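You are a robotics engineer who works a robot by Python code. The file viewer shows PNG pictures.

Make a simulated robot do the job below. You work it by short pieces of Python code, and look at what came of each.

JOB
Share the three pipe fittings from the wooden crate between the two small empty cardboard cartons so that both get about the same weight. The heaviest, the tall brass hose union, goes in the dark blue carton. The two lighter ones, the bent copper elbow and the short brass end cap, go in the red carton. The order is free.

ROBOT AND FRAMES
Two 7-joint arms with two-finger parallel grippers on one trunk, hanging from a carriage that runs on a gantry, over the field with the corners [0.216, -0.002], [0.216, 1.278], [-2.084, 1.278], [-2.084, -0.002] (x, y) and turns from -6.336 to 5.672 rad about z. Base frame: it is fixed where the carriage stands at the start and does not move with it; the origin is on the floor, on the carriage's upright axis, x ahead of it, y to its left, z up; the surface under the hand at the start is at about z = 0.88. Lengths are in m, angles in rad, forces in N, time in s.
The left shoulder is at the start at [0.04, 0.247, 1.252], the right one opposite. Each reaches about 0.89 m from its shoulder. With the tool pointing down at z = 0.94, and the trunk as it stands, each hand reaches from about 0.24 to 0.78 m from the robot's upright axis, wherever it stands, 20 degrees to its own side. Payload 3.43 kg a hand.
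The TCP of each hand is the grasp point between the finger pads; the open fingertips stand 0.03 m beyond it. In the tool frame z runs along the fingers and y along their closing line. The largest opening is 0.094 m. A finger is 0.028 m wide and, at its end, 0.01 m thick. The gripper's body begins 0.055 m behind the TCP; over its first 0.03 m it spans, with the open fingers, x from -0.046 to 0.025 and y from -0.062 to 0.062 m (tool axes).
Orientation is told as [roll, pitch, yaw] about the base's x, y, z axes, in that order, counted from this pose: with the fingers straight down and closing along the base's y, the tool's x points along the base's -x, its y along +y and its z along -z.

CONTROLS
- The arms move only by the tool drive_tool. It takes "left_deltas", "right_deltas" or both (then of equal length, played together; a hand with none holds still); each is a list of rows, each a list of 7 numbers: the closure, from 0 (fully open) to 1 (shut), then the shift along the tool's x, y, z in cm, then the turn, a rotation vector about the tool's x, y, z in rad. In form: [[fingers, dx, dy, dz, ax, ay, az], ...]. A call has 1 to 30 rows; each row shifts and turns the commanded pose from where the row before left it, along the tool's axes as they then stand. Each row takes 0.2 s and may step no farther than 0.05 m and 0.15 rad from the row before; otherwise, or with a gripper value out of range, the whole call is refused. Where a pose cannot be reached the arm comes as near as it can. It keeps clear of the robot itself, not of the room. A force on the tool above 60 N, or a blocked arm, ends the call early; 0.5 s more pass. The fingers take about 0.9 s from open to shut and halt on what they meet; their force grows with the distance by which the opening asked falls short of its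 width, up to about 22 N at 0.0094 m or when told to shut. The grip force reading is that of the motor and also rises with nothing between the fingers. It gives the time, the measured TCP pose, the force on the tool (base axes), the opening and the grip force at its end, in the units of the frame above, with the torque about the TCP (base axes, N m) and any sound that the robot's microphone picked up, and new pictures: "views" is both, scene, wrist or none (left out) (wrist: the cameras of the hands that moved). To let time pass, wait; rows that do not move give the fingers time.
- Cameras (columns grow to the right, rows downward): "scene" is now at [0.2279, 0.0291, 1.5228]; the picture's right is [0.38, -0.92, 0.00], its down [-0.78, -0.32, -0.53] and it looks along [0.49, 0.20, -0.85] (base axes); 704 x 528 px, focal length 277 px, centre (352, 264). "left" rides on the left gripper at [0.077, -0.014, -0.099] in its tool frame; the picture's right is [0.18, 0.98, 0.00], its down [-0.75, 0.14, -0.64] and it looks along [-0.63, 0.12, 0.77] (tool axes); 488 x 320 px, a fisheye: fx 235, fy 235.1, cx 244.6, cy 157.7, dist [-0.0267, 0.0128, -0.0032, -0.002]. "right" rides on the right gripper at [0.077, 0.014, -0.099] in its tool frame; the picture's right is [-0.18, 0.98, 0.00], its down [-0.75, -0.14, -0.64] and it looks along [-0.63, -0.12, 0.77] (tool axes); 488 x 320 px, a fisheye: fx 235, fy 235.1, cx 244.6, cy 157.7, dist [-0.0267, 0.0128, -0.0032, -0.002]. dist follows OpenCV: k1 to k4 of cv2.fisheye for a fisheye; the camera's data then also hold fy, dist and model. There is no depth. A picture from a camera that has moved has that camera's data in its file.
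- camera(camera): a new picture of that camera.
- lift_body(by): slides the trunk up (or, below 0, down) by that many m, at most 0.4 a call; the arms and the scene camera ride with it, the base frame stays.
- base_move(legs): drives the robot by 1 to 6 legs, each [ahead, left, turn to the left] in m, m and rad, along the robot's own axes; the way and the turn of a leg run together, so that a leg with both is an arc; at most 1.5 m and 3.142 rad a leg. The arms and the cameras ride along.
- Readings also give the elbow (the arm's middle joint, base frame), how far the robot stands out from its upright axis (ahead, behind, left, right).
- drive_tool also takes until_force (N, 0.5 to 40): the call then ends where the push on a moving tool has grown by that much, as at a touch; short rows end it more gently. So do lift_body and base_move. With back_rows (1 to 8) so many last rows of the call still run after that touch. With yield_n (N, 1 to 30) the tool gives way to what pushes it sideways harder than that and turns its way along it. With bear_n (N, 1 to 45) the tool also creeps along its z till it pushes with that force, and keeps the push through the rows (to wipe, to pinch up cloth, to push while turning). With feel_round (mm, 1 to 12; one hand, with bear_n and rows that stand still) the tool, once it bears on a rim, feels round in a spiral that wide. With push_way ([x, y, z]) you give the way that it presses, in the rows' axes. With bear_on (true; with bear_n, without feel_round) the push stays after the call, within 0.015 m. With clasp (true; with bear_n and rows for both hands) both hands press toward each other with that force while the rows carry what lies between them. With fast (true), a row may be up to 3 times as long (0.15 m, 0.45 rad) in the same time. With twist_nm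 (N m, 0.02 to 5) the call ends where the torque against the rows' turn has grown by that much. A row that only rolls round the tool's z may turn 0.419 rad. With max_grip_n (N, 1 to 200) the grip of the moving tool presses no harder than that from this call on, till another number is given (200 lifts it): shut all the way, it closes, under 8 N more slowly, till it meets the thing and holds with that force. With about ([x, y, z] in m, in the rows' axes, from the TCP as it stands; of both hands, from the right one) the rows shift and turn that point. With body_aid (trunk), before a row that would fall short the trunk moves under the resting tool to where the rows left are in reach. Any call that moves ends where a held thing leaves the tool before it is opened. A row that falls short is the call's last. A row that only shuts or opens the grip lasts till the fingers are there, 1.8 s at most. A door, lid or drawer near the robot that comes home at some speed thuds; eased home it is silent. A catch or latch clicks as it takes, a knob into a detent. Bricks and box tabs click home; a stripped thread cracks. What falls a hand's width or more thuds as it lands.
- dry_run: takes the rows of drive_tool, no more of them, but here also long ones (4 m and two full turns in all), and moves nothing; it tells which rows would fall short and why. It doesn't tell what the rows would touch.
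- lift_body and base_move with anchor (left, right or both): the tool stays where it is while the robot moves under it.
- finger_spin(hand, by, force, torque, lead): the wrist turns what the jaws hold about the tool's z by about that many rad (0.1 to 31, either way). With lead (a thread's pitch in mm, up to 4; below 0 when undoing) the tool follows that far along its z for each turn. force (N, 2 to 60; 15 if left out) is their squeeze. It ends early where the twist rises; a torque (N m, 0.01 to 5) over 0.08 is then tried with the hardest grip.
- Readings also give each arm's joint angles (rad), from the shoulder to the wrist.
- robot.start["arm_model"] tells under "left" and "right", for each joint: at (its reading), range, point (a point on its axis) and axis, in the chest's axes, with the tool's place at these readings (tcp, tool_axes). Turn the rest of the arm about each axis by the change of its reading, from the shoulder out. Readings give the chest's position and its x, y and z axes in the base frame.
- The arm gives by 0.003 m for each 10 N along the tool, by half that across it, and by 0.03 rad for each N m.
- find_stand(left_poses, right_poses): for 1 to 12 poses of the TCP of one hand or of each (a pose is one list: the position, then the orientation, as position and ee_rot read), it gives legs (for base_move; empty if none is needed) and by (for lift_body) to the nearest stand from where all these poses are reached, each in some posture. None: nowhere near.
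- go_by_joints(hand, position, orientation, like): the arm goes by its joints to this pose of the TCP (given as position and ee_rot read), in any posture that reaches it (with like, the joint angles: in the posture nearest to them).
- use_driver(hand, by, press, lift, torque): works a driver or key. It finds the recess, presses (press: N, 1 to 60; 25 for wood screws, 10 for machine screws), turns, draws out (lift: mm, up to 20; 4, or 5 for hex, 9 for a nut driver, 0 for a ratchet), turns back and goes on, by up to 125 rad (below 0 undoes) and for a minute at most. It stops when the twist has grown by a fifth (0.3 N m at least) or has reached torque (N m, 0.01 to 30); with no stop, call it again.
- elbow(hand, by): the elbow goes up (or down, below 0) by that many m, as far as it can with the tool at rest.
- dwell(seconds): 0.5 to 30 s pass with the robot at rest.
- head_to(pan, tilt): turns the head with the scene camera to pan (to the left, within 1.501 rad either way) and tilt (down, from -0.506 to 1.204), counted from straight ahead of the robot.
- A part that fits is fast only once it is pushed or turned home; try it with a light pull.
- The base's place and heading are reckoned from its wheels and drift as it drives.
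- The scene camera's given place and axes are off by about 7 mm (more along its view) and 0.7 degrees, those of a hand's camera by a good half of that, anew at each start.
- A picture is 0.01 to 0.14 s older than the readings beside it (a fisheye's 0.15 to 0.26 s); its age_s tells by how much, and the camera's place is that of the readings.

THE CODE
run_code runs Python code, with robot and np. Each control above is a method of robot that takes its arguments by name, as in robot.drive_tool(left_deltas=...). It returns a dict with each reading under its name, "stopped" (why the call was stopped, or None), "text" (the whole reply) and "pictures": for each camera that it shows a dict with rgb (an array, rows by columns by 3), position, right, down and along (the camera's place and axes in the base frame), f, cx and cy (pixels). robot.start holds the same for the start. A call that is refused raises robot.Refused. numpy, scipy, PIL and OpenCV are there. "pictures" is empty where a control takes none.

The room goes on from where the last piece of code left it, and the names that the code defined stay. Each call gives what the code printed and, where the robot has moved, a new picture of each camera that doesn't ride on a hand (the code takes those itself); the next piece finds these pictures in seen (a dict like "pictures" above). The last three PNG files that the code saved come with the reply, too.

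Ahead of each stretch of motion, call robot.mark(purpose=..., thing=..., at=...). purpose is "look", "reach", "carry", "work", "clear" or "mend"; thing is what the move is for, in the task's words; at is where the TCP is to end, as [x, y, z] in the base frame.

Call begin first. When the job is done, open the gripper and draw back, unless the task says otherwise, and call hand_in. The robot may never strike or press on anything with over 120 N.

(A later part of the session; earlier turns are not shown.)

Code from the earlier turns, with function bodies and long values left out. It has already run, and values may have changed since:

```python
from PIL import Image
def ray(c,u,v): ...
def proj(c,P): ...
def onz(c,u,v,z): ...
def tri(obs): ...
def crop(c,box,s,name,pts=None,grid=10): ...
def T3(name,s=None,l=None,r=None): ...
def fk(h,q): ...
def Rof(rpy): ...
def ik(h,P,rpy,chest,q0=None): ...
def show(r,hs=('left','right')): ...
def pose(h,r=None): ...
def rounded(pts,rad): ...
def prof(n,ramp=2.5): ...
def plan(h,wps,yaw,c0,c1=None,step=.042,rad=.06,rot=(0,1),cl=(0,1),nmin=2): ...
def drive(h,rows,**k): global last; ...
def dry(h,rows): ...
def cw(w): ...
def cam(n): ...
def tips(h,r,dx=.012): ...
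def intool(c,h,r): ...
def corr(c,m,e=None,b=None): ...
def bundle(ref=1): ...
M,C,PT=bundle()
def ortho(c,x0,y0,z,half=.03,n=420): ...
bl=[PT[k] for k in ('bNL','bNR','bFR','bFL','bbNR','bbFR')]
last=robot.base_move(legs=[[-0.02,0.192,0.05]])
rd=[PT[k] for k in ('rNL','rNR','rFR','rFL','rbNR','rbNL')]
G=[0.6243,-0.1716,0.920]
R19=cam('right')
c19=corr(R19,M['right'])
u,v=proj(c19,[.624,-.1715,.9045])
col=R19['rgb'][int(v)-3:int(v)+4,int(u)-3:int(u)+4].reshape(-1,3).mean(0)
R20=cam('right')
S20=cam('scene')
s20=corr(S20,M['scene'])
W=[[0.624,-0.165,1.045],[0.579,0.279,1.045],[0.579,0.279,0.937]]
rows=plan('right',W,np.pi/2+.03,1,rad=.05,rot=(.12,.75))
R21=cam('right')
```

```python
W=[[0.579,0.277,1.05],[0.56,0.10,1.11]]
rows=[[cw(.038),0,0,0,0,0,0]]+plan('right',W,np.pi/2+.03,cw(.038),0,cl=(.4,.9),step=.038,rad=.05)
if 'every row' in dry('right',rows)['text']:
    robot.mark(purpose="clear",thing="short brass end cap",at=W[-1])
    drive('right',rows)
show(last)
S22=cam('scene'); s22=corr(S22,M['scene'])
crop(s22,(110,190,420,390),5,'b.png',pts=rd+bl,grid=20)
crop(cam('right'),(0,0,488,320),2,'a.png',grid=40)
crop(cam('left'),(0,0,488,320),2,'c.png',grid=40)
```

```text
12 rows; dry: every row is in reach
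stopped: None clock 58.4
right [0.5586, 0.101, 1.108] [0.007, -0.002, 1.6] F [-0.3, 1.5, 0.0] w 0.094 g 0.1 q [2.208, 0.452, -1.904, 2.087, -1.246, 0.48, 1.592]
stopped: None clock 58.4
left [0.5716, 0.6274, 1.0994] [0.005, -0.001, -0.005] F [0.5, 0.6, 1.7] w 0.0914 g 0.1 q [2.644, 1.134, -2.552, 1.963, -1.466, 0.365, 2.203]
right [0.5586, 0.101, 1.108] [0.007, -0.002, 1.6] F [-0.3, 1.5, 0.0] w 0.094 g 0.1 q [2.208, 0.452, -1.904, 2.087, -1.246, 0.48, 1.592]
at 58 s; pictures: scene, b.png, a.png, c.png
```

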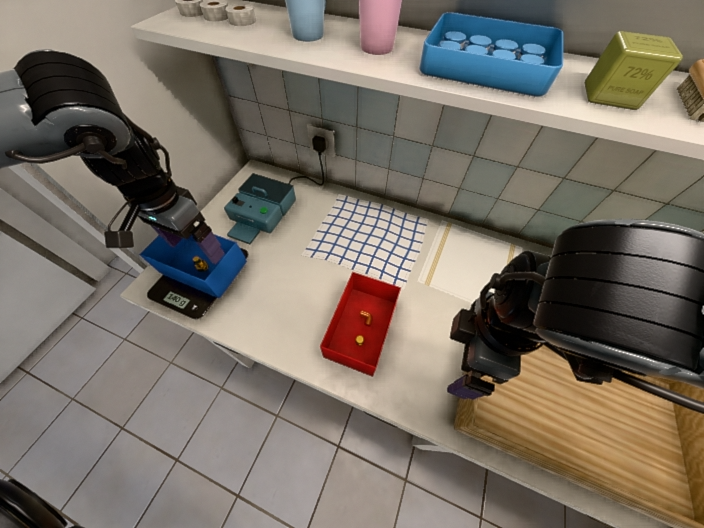

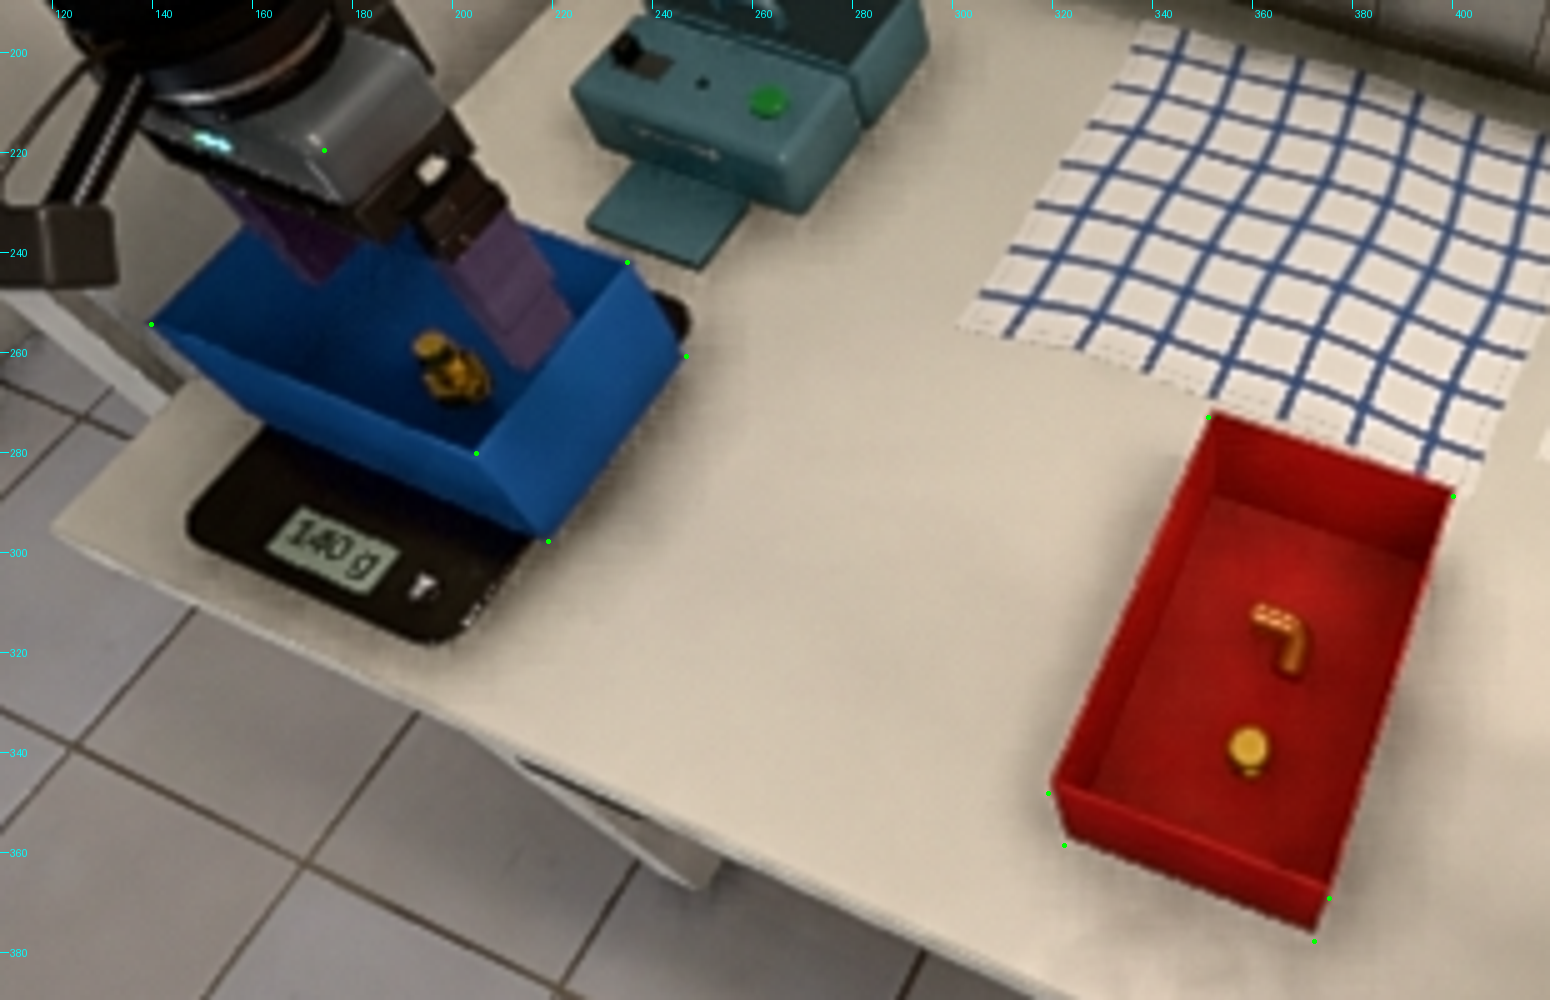

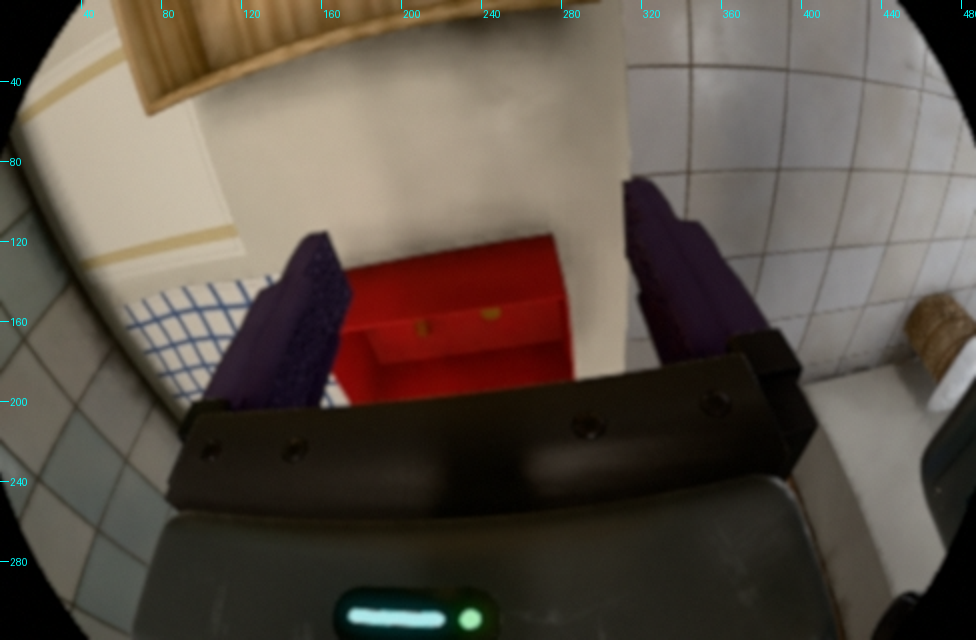

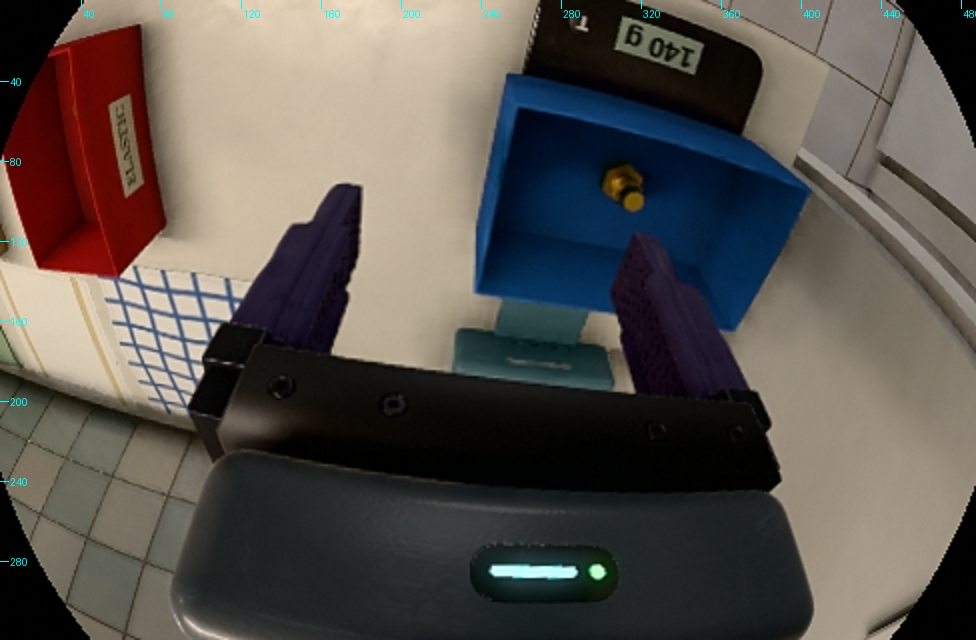

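Request:
hand_in()

```text
Handed in.
```

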